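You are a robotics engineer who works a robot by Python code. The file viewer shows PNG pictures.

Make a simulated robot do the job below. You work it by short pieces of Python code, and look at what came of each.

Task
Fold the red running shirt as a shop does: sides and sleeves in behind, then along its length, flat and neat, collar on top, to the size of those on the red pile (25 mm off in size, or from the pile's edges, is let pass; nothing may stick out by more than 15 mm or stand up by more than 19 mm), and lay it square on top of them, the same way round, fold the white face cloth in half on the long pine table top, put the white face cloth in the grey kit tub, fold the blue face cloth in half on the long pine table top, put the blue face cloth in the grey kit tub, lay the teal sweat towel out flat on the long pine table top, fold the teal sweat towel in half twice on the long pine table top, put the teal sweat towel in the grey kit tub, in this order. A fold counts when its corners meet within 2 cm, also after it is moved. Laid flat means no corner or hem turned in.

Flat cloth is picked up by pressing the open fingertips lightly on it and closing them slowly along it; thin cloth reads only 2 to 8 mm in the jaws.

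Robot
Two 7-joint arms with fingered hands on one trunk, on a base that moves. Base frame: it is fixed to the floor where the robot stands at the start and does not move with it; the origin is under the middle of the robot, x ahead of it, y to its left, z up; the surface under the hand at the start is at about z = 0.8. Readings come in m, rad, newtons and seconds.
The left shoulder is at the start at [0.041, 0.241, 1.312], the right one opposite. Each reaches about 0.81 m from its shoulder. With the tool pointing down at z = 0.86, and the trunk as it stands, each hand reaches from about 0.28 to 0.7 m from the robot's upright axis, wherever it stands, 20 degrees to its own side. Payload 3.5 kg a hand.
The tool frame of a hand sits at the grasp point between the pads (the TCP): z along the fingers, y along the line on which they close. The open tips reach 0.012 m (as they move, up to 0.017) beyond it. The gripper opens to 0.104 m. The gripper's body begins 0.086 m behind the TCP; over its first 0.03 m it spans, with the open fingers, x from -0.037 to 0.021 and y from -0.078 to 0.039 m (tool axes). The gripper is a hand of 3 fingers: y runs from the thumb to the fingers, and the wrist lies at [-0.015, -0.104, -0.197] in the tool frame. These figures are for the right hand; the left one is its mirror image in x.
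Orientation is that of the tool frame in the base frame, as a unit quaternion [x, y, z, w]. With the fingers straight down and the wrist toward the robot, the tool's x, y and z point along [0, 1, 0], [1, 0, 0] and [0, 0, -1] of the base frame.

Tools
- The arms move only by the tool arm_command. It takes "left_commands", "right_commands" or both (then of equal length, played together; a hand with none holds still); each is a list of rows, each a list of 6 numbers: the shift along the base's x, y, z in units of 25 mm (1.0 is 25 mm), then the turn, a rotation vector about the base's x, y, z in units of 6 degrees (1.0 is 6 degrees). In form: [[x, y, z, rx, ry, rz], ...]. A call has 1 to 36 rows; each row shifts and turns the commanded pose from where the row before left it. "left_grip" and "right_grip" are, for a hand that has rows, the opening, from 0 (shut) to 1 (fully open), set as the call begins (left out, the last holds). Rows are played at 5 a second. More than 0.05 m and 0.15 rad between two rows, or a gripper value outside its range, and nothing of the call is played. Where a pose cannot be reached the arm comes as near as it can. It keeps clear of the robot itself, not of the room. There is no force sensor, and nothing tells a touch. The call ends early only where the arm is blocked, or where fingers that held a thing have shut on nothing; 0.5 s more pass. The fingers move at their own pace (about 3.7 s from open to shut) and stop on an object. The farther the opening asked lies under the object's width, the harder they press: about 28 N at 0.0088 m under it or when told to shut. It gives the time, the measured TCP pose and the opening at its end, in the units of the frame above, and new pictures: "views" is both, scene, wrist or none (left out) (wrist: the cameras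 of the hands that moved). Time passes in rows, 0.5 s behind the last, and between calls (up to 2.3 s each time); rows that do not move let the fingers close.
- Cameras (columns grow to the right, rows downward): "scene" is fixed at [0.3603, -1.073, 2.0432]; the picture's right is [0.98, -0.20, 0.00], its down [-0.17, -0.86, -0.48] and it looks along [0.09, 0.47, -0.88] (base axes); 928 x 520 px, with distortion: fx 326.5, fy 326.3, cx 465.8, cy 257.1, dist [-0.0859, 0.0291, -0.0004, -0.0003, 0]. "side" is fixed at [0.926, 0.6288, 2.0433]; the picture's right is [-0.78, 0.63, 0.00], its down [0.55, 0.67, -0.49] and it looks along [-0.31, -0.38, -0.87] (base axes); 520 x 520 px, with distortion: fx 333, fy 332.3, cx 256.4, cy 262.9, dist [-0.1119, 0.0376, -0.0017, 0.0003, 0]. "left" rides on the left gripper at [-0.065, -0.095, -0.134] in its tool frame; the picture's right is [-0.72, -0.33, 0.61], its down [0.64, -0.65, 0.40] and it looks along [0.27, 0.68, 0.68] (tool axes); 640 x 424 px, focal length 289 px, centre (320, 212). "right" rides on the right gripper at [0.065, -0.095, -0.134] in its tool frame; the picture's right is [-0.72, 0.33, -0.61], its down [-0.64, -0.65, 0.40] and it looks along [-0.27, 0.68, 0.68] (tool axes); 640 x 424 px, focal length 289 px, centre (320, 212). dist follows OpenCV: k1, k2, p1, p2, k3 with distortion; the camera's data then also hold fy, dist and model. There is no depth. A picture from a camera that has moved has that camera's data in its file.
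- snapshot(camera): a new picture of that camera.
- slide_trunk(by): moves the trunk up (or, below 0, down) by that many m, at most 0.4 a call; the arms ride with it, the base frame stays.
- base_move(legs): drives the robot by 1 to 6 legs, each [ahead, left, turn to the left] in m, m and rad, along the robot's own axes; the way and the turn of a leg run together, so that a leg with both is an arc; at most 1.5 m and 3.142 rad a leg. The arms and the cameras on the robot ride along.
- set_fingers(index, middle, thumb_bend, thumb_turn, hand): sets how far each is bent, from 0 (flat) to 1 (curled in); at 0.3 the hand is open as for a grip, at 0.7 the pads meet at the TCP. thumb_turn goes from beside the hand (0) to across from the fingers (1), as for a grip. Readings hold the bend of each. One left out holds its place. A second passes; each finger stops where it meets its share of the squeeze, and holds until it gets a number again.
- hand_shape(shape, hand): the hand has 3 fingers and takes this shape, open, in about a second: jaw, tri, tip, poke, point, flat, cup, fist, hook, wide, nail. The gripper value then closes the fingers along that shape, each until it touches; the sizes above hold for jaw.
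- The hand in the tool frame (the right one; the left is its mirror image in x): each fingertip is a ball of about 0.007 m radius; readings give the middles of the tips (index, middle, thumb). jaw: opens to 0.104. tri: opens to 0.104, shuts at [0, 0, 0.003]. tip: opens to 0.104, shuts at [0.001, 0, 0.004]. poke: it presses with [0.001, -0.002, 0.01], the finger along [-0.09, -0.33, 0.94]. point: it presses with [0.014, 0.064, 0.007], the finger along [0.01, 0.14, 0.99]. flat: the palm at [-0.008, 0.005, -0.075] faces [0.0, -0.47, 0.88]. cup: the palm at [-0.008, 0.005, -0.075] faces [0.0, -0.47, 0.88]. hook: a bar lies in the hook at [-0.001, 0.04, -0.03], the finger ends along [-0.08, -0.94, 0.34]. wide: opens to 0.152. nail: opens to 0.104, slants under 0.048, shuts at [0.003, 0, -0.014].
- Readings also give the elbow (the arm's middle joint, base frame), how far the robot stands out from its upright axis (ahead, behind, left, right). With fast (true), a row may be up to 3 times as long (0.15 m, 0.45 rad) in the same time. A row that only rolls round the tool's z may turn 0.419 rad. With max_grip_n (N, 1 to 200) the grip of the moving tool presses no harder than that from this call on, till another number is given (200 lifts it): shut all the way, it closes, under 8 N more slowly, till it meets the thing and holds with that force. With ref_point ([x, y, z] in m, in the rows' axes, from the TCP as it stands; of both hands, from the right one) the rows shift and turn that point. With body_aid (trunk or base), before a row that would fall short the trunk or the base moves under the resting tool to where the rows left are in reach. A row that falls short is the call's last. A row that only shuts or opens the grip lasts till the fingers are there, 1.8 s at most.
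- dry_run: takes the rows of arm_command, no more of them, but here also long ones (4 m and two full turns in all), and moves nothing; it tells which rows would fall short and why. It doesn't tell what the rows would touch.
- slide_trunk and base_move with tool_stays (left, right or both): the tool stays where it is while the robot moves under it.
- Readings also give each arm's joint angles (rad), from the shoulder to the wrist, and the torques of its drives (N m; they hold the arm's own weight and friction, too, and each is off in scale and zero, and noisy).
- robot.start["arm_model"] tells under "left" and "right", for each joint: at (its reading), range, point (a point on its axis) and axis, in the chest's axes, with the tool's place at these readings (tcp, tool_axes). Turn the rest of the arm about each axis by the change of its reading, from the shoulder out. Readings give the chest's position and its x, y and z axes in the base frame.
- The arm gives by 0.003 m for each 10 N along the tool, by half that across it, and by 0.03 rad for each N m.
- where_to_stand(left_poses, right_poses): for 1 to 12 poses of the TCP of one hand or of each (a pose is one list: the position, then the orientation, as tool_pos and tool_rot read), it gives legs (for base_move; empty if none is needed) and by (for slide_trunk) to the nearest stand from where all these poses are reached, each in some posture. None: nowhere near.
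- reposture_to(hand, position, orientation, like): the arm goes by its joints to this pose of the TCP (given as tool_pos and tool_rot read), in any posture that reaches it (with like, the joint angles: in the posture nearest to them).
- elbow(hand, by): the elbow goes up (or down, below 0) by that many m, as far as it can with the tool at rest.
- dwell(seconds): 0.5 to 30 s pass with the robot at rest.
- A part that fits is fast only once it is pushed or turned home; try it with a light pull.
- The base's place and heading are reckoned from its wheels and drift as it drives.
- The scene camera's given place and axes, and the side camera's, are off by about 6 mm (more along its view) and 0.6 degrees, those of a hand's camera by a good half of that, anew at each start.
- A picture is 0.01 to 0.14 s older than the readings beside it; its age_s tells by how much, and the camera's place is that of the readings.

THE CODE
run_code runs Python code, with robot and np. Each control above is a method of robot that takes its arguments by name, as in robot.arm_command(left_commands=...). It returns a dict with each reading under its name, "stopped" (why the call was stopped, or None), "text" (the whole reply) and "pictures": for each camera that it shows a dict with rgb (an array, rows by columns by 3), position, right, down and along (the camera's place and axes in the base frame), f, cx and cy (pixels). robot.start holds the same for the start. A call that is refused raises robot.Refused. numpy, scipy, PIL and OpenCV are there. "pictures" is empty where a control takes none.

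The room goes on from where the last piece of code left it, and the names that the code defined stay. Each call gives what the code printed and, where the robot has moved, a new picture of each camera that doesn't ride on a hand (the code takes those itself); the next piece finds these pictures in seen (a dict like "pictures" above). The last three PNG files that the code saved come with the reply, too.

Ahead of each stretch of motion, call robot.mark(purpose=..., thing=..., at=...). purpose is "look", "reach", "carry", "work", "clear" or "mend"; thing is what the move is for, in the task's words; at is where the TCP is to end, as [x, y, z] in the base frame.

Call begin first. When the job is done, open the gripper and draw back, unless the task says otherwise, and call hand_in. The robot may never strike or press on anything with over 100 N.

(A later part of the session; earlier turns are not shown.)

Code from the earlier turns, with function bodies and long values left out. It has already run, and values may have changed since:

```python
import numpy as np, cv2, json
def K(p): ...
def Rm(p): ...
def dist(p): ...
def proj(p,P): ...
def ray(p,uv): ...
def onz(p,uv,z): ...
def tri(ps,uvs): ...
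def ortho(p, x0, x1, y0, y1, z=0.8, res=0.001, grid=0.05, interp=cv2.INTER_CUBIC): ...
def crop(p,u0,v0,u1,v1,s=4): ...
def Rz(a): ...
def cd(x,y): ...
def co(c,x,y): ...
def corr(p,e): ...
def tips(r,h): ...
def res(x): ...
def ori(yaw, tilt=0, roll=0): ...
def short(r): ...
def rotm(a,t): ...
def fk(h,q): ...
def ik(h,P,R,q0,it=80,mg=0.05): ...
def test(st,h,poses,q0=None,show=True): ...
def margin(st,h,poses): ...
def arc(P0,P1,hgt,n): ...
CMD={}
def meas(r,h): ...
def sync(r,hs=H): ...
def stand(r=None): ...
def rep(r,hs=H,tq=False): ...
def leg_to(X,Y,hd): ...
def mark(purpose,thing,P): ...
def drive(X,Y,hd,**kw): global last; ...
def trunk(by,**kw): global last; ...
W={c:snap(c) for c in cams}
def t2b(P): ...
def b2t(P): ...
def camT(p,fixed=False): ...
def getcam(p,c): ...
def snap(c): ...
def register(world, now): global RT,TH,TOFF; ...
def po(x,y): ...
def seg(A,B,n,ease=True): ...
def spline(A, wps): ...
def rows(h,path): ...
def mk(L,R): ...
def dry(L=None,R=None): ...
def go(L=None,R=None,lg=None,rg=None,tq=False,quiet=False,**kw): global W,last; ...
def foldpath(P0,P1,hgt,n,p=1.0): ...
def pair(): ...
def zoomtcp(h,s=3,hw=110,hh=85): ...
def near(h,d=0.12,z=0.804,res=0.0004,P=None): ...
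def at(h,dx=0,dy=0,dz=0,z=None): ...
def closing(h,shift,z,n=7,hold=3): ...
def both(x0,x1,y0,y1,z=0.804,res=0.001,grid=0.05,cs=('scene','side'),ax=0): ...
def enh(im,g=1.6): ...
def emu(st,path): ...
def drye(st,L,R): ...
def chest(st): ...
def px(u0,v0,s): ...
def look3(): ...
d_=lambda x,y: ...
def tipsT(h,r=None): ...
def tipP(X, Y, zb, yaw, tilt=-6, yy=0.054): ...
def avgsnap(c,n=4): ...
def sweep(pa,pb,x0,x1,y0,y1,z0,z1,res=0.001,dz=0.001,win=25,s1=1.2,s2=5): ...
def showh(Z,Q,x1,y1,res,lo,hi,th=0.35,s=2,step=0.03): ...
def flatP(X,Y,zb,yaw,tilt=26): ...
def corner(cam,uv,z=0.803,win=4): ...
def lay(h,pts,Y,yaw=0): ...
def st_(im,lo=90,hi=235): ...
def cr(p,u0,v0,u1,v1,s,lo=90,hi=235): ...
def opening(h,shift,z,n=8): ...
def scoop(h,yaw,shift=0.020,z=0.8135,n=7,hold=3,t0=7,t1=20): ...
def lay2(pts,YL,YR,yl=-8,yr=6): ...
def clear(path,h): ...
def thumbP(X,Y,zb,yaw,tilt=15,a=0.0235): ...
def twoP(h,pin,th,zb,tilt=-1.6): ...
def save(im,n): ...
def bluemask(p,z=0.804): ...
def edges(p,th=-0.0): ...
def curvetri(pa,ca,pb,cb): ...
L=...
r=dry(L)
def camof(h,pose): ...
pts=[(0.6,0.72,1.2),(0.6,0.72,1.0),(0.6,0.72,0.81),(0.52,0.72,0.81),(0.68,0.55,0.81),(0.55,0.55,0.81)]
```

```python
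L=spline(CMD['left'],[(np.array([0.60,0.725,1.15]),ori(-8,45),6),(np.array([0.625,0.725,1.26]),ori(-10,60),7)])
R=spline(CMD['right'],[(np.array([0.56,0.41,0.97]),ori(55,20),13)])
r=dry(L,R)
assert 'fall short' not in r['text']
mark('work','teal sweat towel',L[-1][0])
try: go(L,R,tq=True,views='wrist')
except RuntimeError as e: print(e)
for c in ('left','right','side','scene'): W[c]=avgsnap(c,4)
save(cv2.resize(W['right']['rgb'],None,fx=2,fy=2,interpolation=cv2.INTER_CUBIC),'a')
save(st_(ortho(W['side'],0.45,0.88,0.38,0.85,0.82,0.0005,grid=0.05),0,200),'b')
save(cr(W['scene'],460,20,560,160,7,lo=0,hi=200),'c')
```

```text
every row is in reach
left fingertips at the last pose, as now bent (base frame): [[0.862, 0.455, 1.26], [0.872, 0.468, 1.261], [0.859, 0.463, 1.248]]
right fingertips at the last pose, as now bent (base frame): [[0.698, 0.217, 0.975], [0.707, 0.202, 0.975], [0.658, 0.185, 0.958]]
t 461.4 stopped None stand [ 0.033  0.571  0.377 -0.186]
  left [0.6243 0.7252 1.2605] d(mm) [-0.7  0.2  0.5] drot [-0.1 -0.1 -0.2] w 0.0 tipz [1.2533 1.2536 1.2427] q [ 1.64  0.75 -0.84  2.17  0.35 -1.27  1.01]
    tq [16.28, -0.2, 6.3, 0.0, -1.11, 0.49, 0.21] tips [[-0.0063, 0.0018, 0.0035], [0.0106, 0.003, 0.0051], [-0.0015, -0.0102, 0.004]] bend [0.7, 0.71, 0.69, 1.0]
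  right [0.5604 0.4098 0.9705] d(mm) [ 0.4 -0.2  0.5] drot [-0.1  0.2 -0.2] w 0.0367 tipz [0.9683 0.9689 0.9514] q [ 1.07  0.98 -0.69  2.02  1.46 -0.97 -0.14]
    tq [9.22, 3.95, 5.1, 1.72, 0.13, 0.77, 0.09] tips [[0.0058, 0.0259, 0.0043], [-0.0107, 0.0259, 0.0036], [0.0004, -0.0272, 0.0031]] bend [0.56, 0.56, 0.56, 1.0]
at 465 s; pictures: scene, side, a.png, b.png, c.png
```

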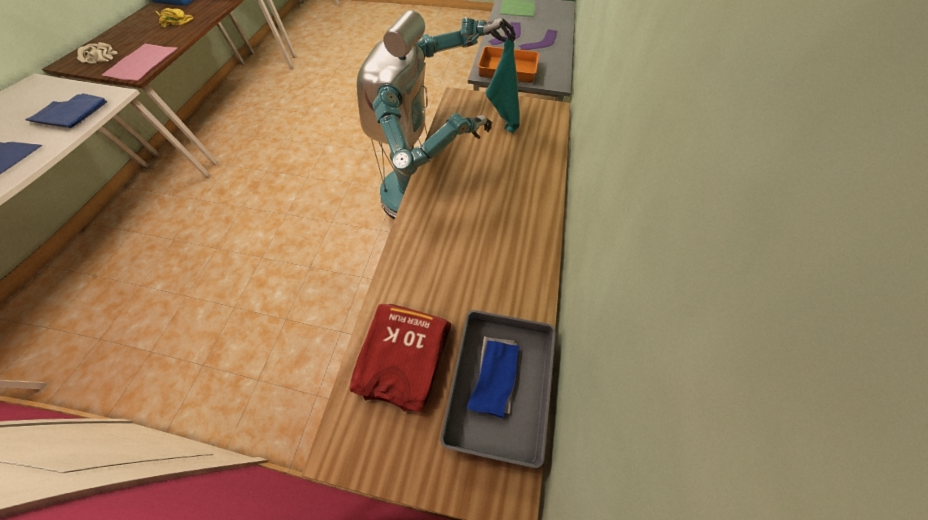

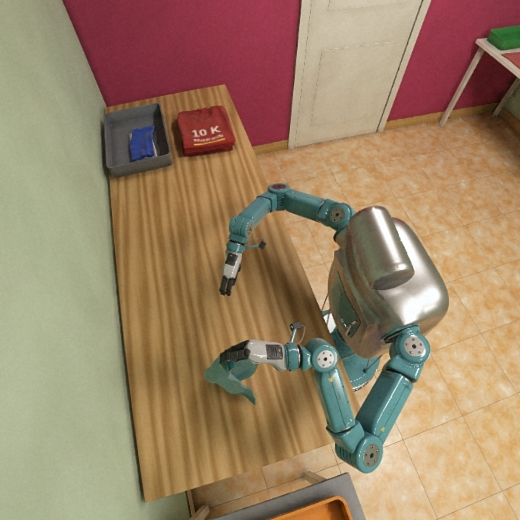

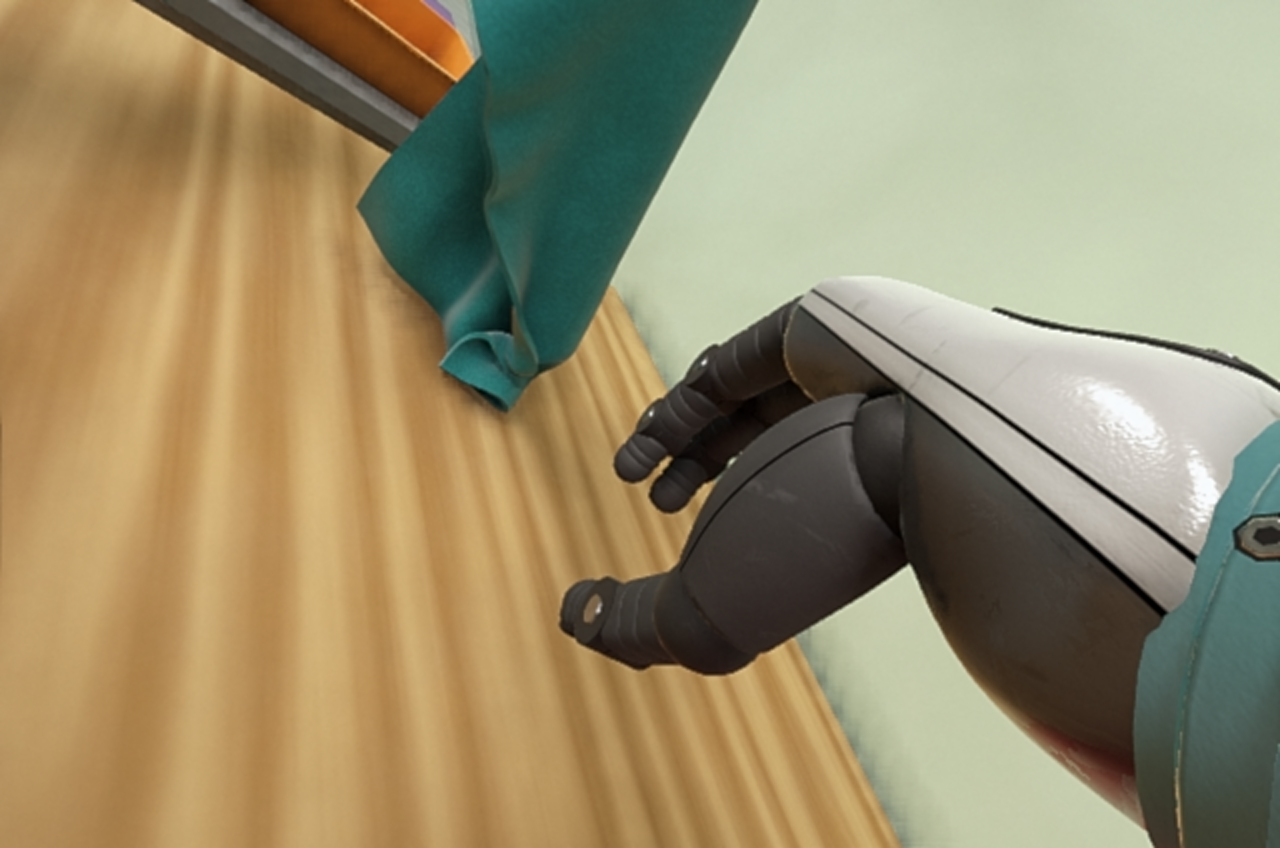

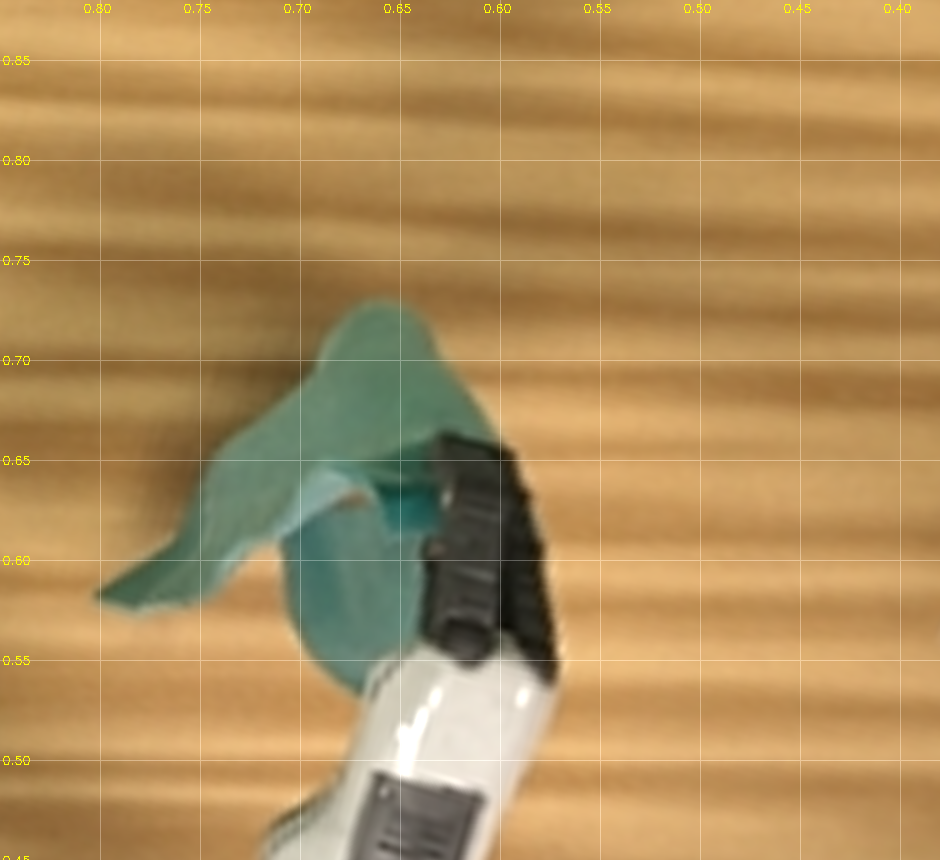

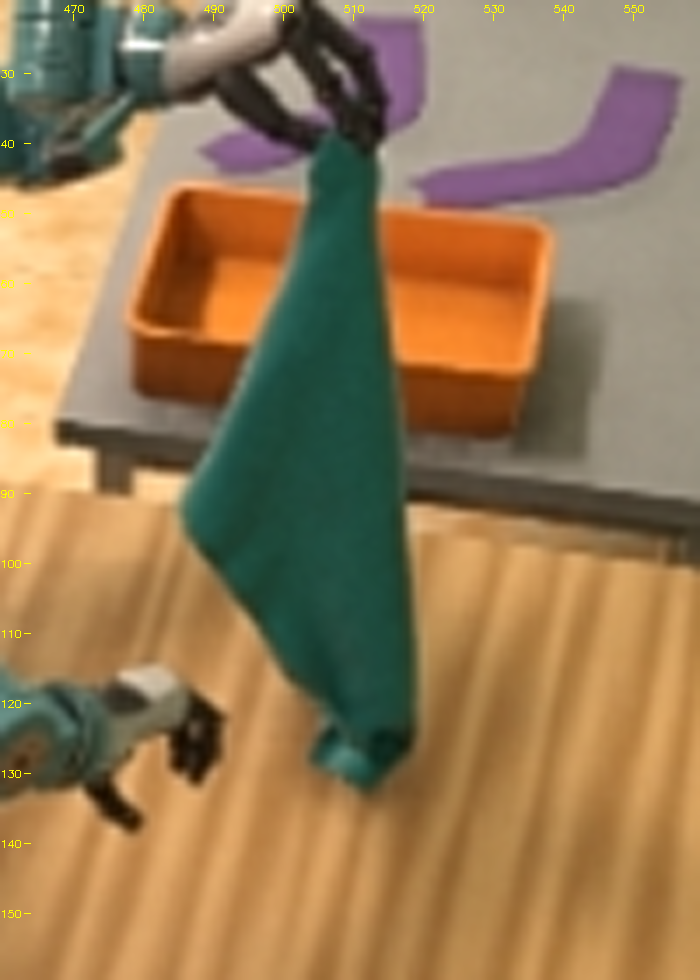

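```python
sd=avgsnap('side',10);sc=avgsnap('scene',10);b=avgsnap('right',8);a=avgsnap('left',8)
uvD=proj(sd,[(0.583,0.803,0.82)])[0]
D,res=tri([b,sd],[(178.5,104),uvD]);print('D',D,res,proj(sc,[D]))
print('C?',onz(b,[(254,205),(220,183)],0.805))
save(cr(sd,195,335,275,415,12,lo=0,hi=200),'a')
save(cr(b,160,0,390,220,5,lo=0,hi=150),'b')
save(cv2.resize(a['rgb'],None,fx=2,fy=2,interpolation=cv2.INTER_CUBIC),'c')
d=ray(sc,(485,92))[0]
P=np.array([sc['position']+d*(Y-sc['position'][1])/d[1] for Y in (0.62,0.66,0.70,0.74,0.78)])
print(np.c_[P,proj(sd,P),proj(b,P),np.linalg.norm(P-CMD['left'][0],axis=1)])
```

```text
D [0.5798 0.8042 0.8227] [0.0034, 0.0034] [[496.4205 109.3121]]
C? [[0.6983 0.645  0.805 ]
 [0.6404 0.6696 0.805 ]]
[[  0.5341   0.62     1.0493 252.0856 331.5483 274.3452  -6.7434   0.2523]
 [  0.5284   0.66     1.0223 257.55   345.5764 240.8352   0.4814   0.2647]
 [  0.5227   0.7      0.9953 262.9339 359.3602 213.944    6.2792   0.2849]
 [  0.517    0.74     0.9682 268.2326 372.8901 191.8869  11.0347   0.3115]
 [  0.5113   0.78     0.9412 273.4421 386.1589 173.4678  15.0059   0.3429]]
at 465 s; pictures: a.png, b.png, c.png
```

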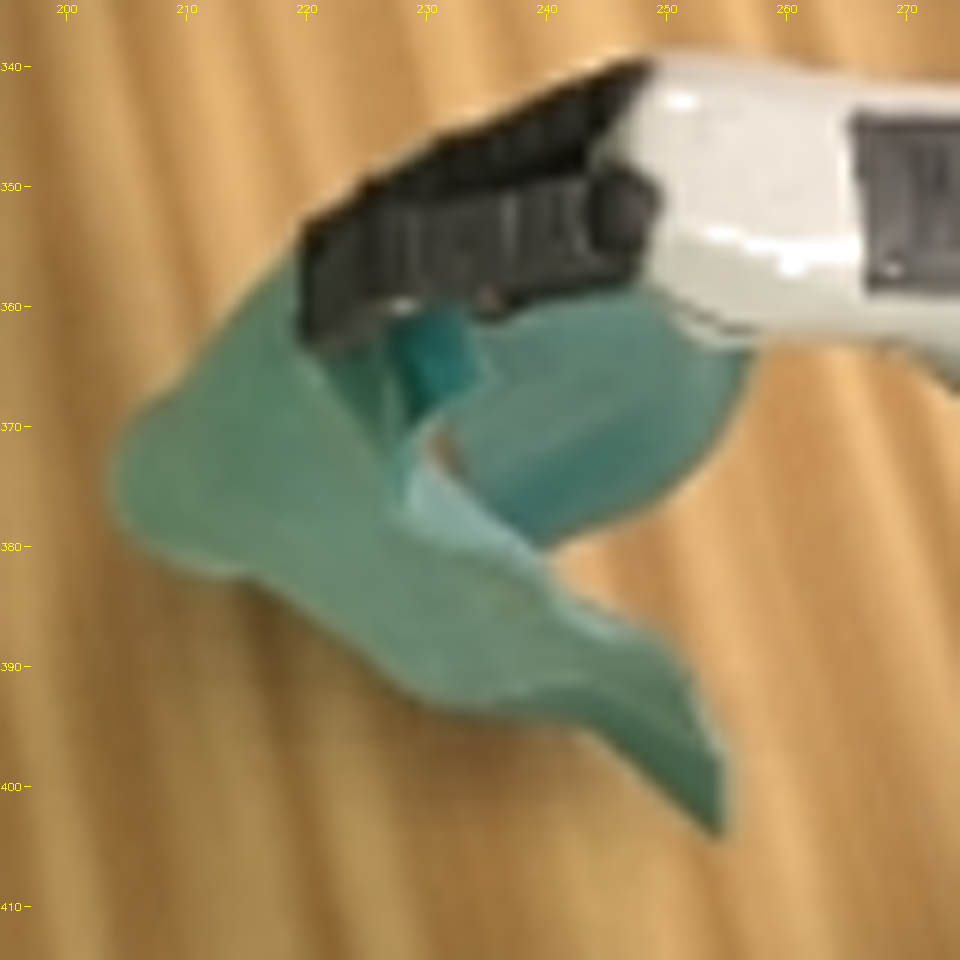

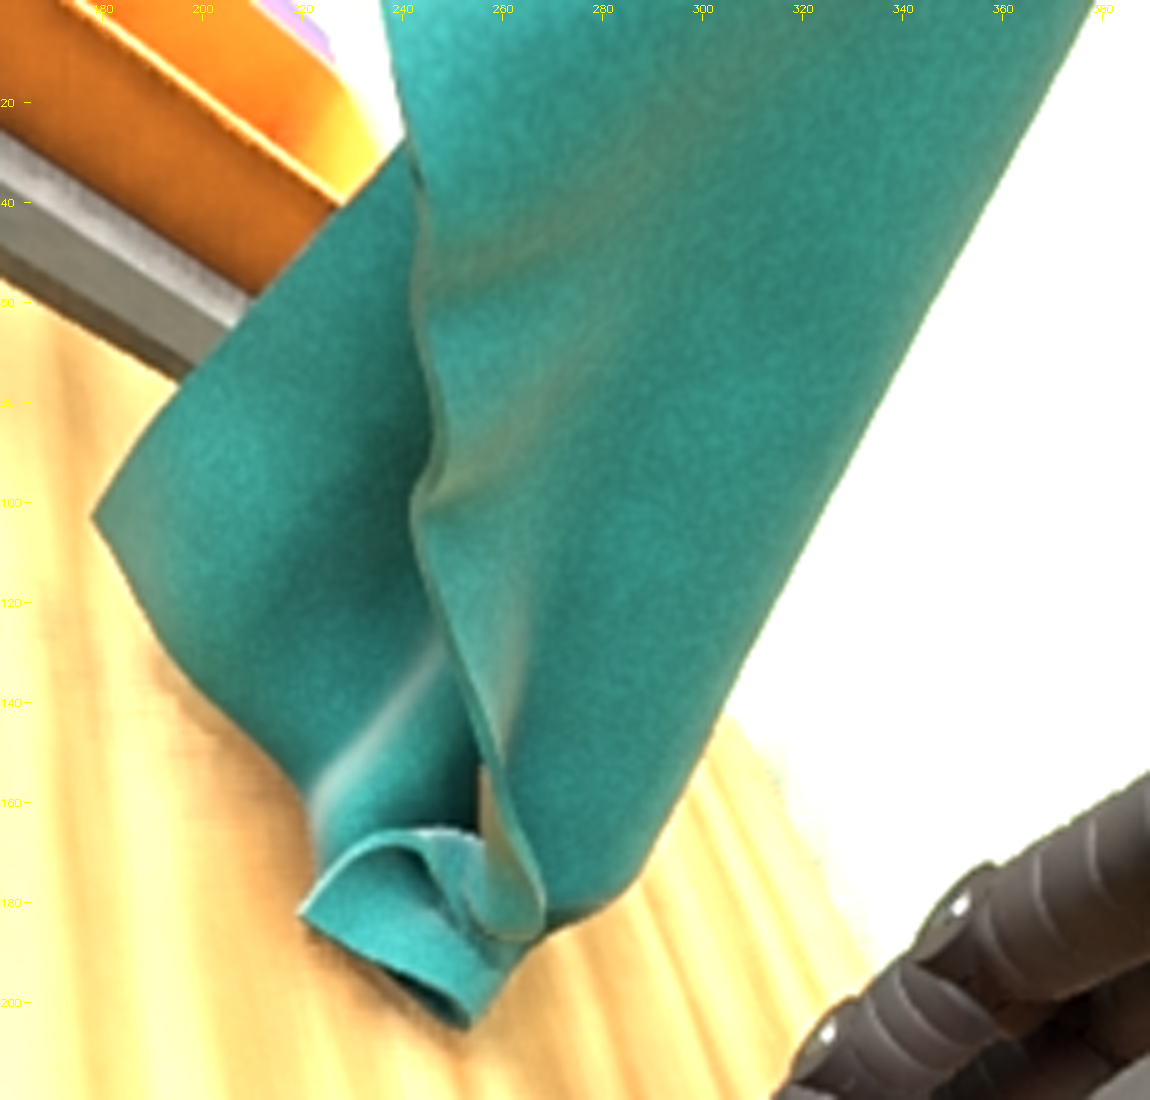

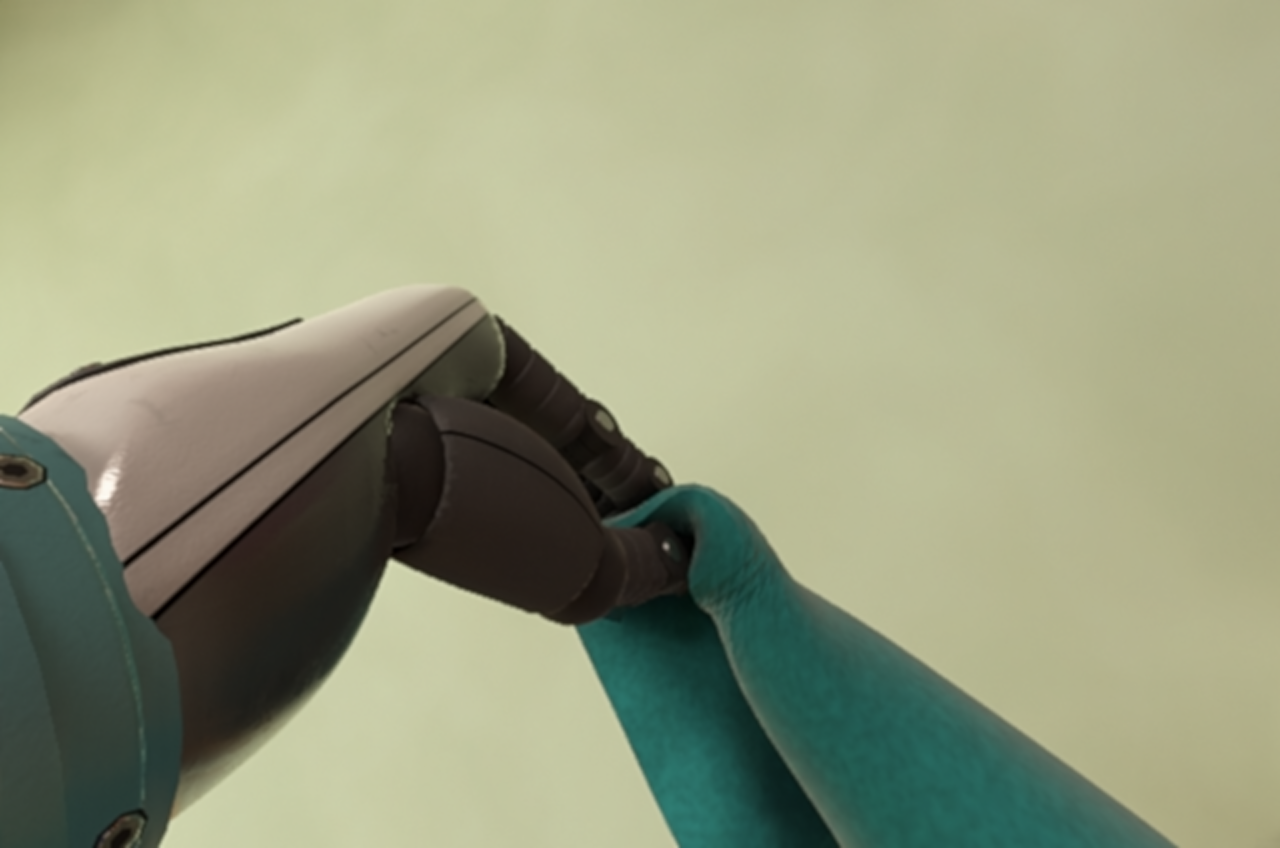

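```python
L=spline(CMD['left'],[(np.array([0.605,0.68,1.35]),ori(-32,62),6),(np.array([0.555,0.54,1.35]),ori(-85,62),13)])
R=spline(CMD['right'],[(np.array([0.555,0.28,0.97]),ori(68,20),11),(np.array([0.555,0.28,0.97]),ori(68,20),8)])
print(margin(stand(),'left',L),margin(stand(),'right',R))
r=dry(L,R)
L2=spline(L[-1],[(np.array([0.55,0.565,1.28]),ori(-88,58),4),(np.array([0.53,0.70,1.17]),ori(-88,50),6),(np.array([0.51,0.83,1.11]),ori(-85,45),6)])
r2=dry(L+L2)
```

```text
0.0814287656076721 0.11726206881549206
every row is in reach
left fingertips at the last pose, as now bent (base frame): [[0.718, 0.317, 1.351], [0.732, 0.311, 1.351], [0.724, 0.322, 1.339]]
right fingertips at the last pose, as now bent (base frame): [[0.638, 0.103, 0.975], [0.65, 0.091, 0.975], [0.607, 0.063, 0.958]]
every row is in reach
left fingertips at the last pose, as now bent (base frame): [[0.79, 0.602, 1.109], [0.804, 0.596, 1.109], [0.797, 0.609, 1.1]]
at 465 s; pictures: scene, side
```

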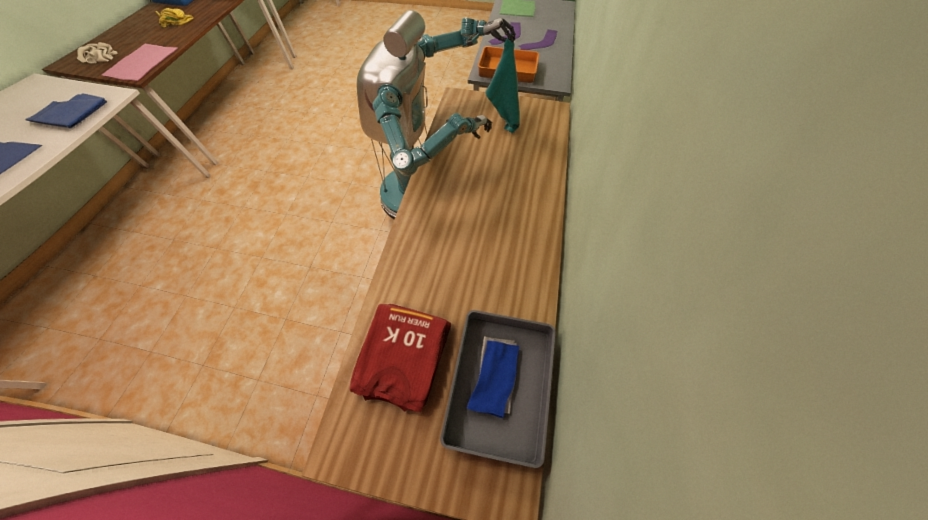

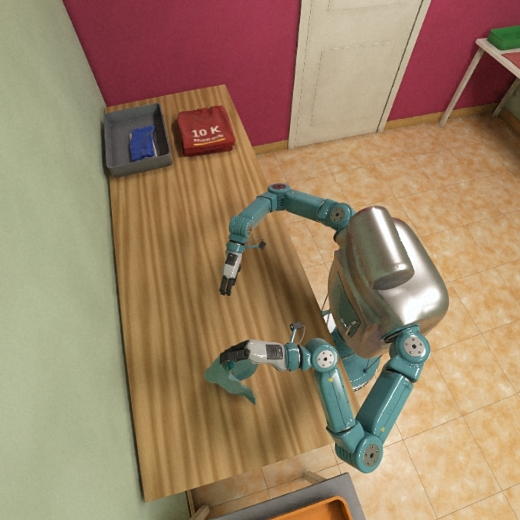

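```python
mark('work','teal sweat towel',L[-1][0])
try: go(L,R,tq=True,views='wrist')
except RuntimeError as e: print(e)
for c in ('left','right','side','scene'): W[c]=avgsnap(c,4)
save(cv2.resize(W['right']['rgb'],None,fx=2,fy=2,interpolation=cv2.INTER_CUBIC),'a')
save(st_(ortho(W['side'],0.38,0.78,0.25,0.75,0.88,0.0005,grid=0.05),0,200),'b')
save(cr(W['scene'],450,20,550,170,6,lo=0,hi=200),'c')
```

```text
t 469.3 stopped None stand [ 0.033  0.571  0.377 -0.186]
  left [0.5542 0.5408 1.3504] d(mm) [-0.8  0.8  0.4] drot [ 0.1 -0.1 -0.1] w 0.0 tipz [1.3433 1.3443 1.3325] q [ 1.73  0.28 -0.59  1.36  2.01 -0.91 -0.45]
    tq [19.78, -0.48, 5.41, 1.47, 0.48, 0.95, 0.15] tips [[-0.0063, 0.0018, 0.0035], [0.0101, 0.0035, 0.0046], [-0.0015, -0.0102, 0.004]] bend [0.7, 0.71, 0.69, 1.0]
  right [0.5552 0.2806 0.9703] d(mm) [0.2 0.6 0.3] drot [-0.2  0.1  0.2] w 0.0367 tipz [0.968  0.9687 0.9512] q [ 0.98  1.13 -0.52  1.66  2.03 -1.23 -0.88]
    tq [8.51, 6.22, 5.12, 1.52, 0.67, 0.54, 0.01] tips [[0.0058, 0.0259, 0.0043], [-0.0107, 0.0259, 0.0036], [0.0004, -0.0272, 0.0031]] bend [0.56, 0.56, 0.56, 1.0]
at 475 s; pictures: scene, side, a.png, b.png, c.png
```

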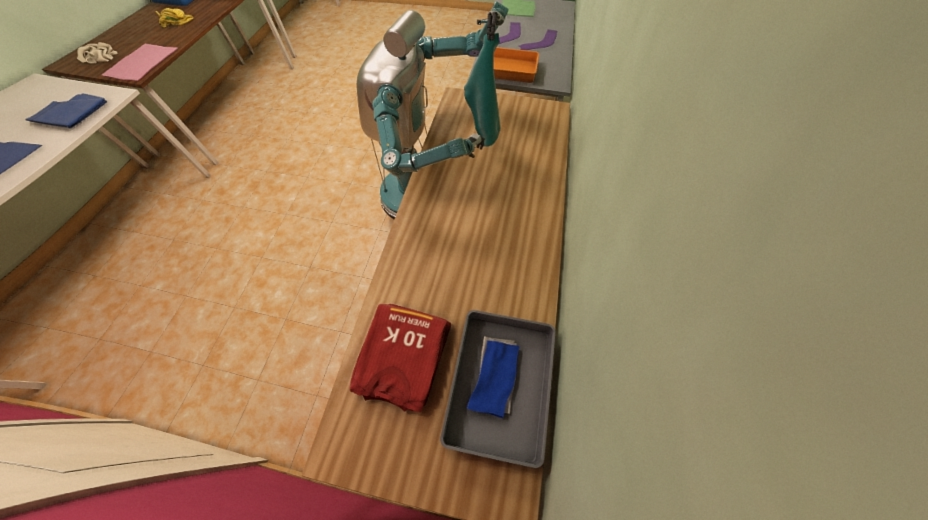

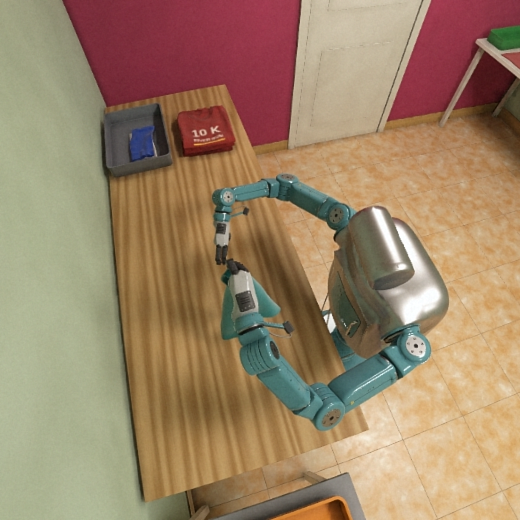

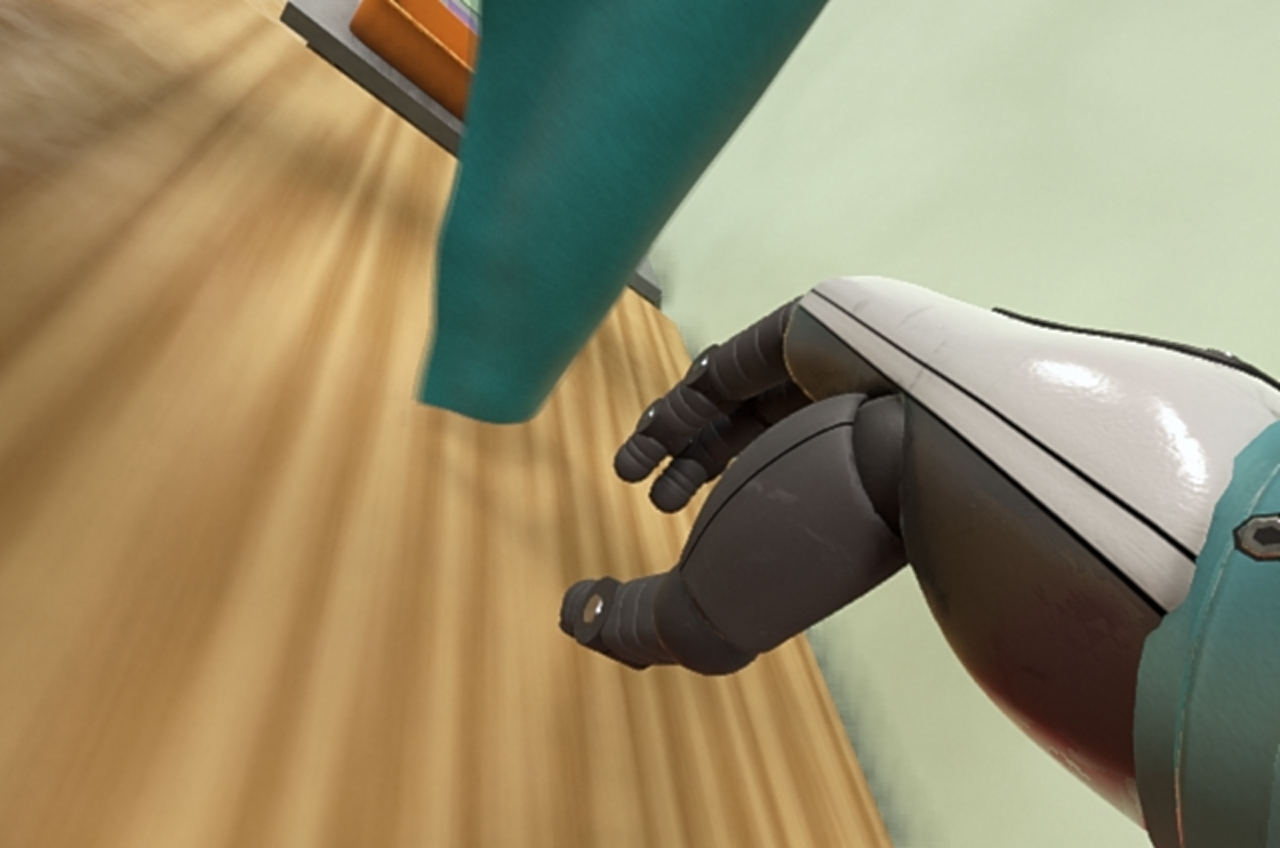

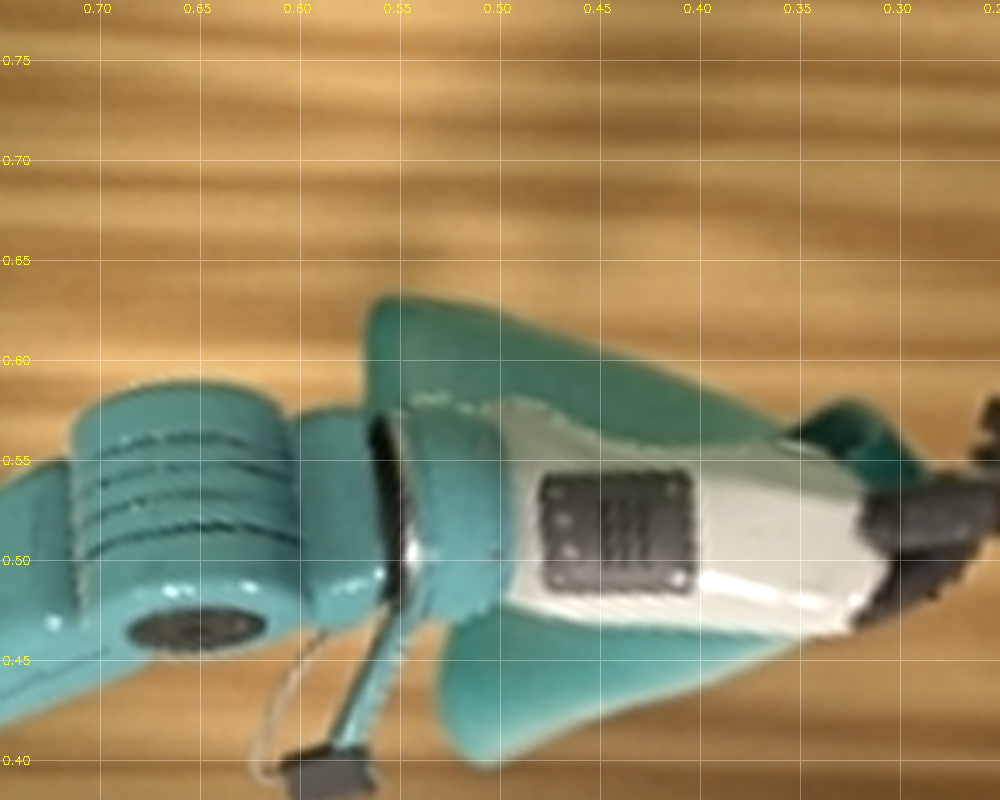

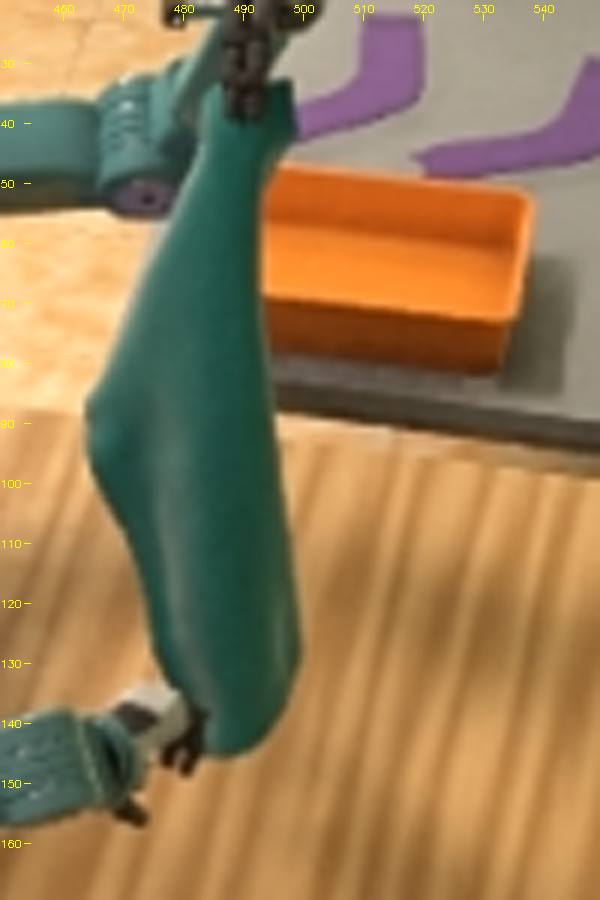

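```python
a=avgsnap('left',6)
save(cv2.resize(st_(a['rgb'],0,200),None,fx=2,fy=2,interpolation=cv2.INTER_CUBIC),'a')
sd=avgsnap('side',10)
save(cr(sd,210,255,300,350,10,lo=0,hi=200),'b')
print(a['position'],proj(a,[(0.555,0.54,z) for z in (1.3,1.2,1.1,1.0,0.9)]))
b=avgsnap('right',6);sc=avgsnap('scene',6)
print(tri([b,sc],[(209,201),(484,145)]))
```

```text
[0.4751 0.6996 1.3295] [[ 380.9083  341.6599]
 [ 518.4492  534.6472]
 [ 730.1459  831.6845]
 [1098.1043 1347.9767]
 [1896.5456 2468.2911]]
(array([0.5595, 0.5043, 0.8081]), [0.0042, 0.0042])
at 475 s; pictures: a.png, b.png
```

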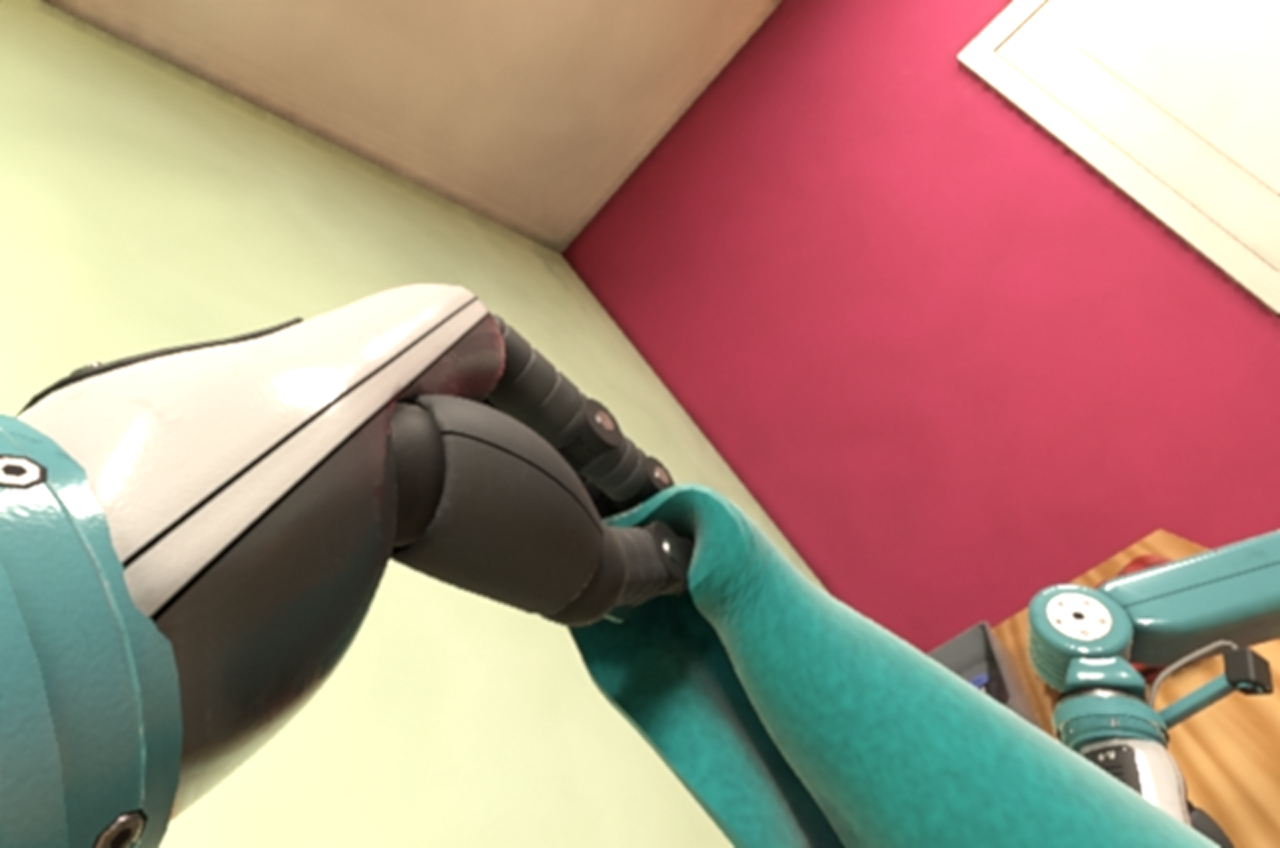

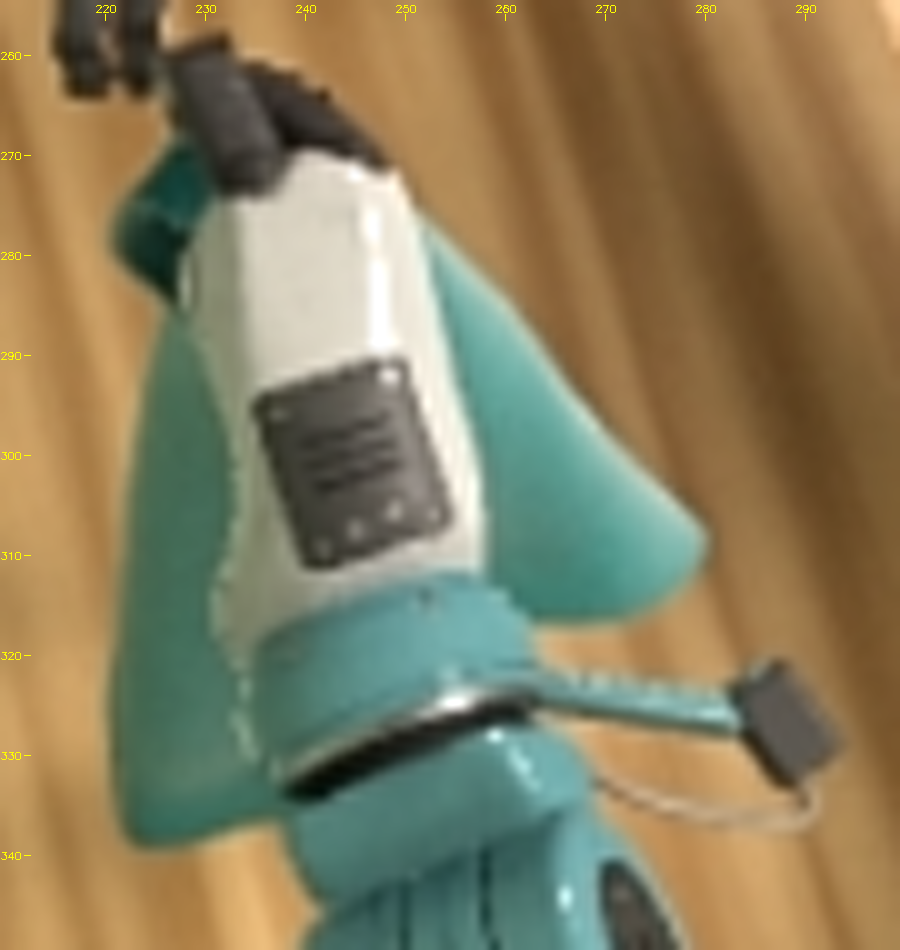

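```python
L=spline(CMD['left'],[(np.array([0.635,0.565,1.345]),ori(-85,62),6),(np.array([0.588,0.535,1.28]),ori(-85,60),5),(np.array([0.53,0.498,1.225]),ori(-85,57),4),(np.array([0.44,0.44,1.155]),ori(-82,52),7)])
print(margin(stand(),'left',L))
r=dry(L)
```

```text
0.017689495798703048
every row is in reach
left fingertips at the last pose, as now bent (base frame): [[0.573, 0.27, 1.155], [0.588, 0.265, 1.156], [0.58, 0.277, 1.145]]
at 475 s; pictures: scene, side
```

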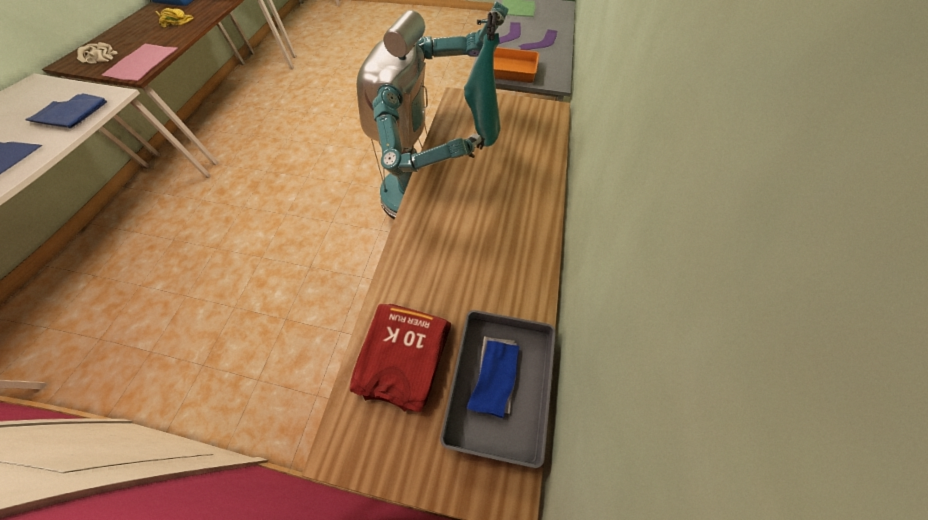

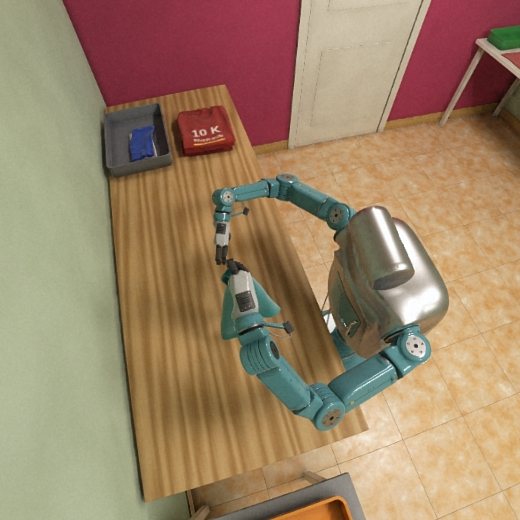

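```python
mark('work','teal sweat towel',L[-1][0])
try: go(L,tq=True,views='wrist')
except RuntimeError as e: print(e)
for c in ('left','right','side','scene'): W[c]=avgsnap(c,4)
save(cv2.resize(W['right']['rgb'],None,fx=2,fy=2,interpolation=cv2.INTER_CUBIC),'a')
save(st_(ortho(W['side'],0.38,0.78,0.30,0.75,0.81,0.0005,grid=0.05),0,200),'b')
save(cr(W['scene'],430,60,530,190,7,lo=0,hi=200),'c')
```

```text
t 480.1 stopped None stand [ 0.033  0.571  0.377 -0.186]
  left [0.4393 0.4404 1.1553] d(mm) [-0.7  0.4  0.3] drot [-0.   0.4 -0. ] w 0.0 tipz [1.1476 1.1482 1.1378] q [ 1.44  0.35 -0.96  2.08  1.21 -0.61  0.26]
    tq [16.24, -0.81, 6.91, 1.01, -0.13, 1.01, 0.15] tips [[-0.0063, 0.0018, 0.0035], [0.0101, 0.0035, 0.0046], [-0.0015, -0.0102, 0.004]] bend [0.7, 0.71, 0.69, 1.0]
at 482 s; pictures: scene, side, a.png, b.png, c.png
```

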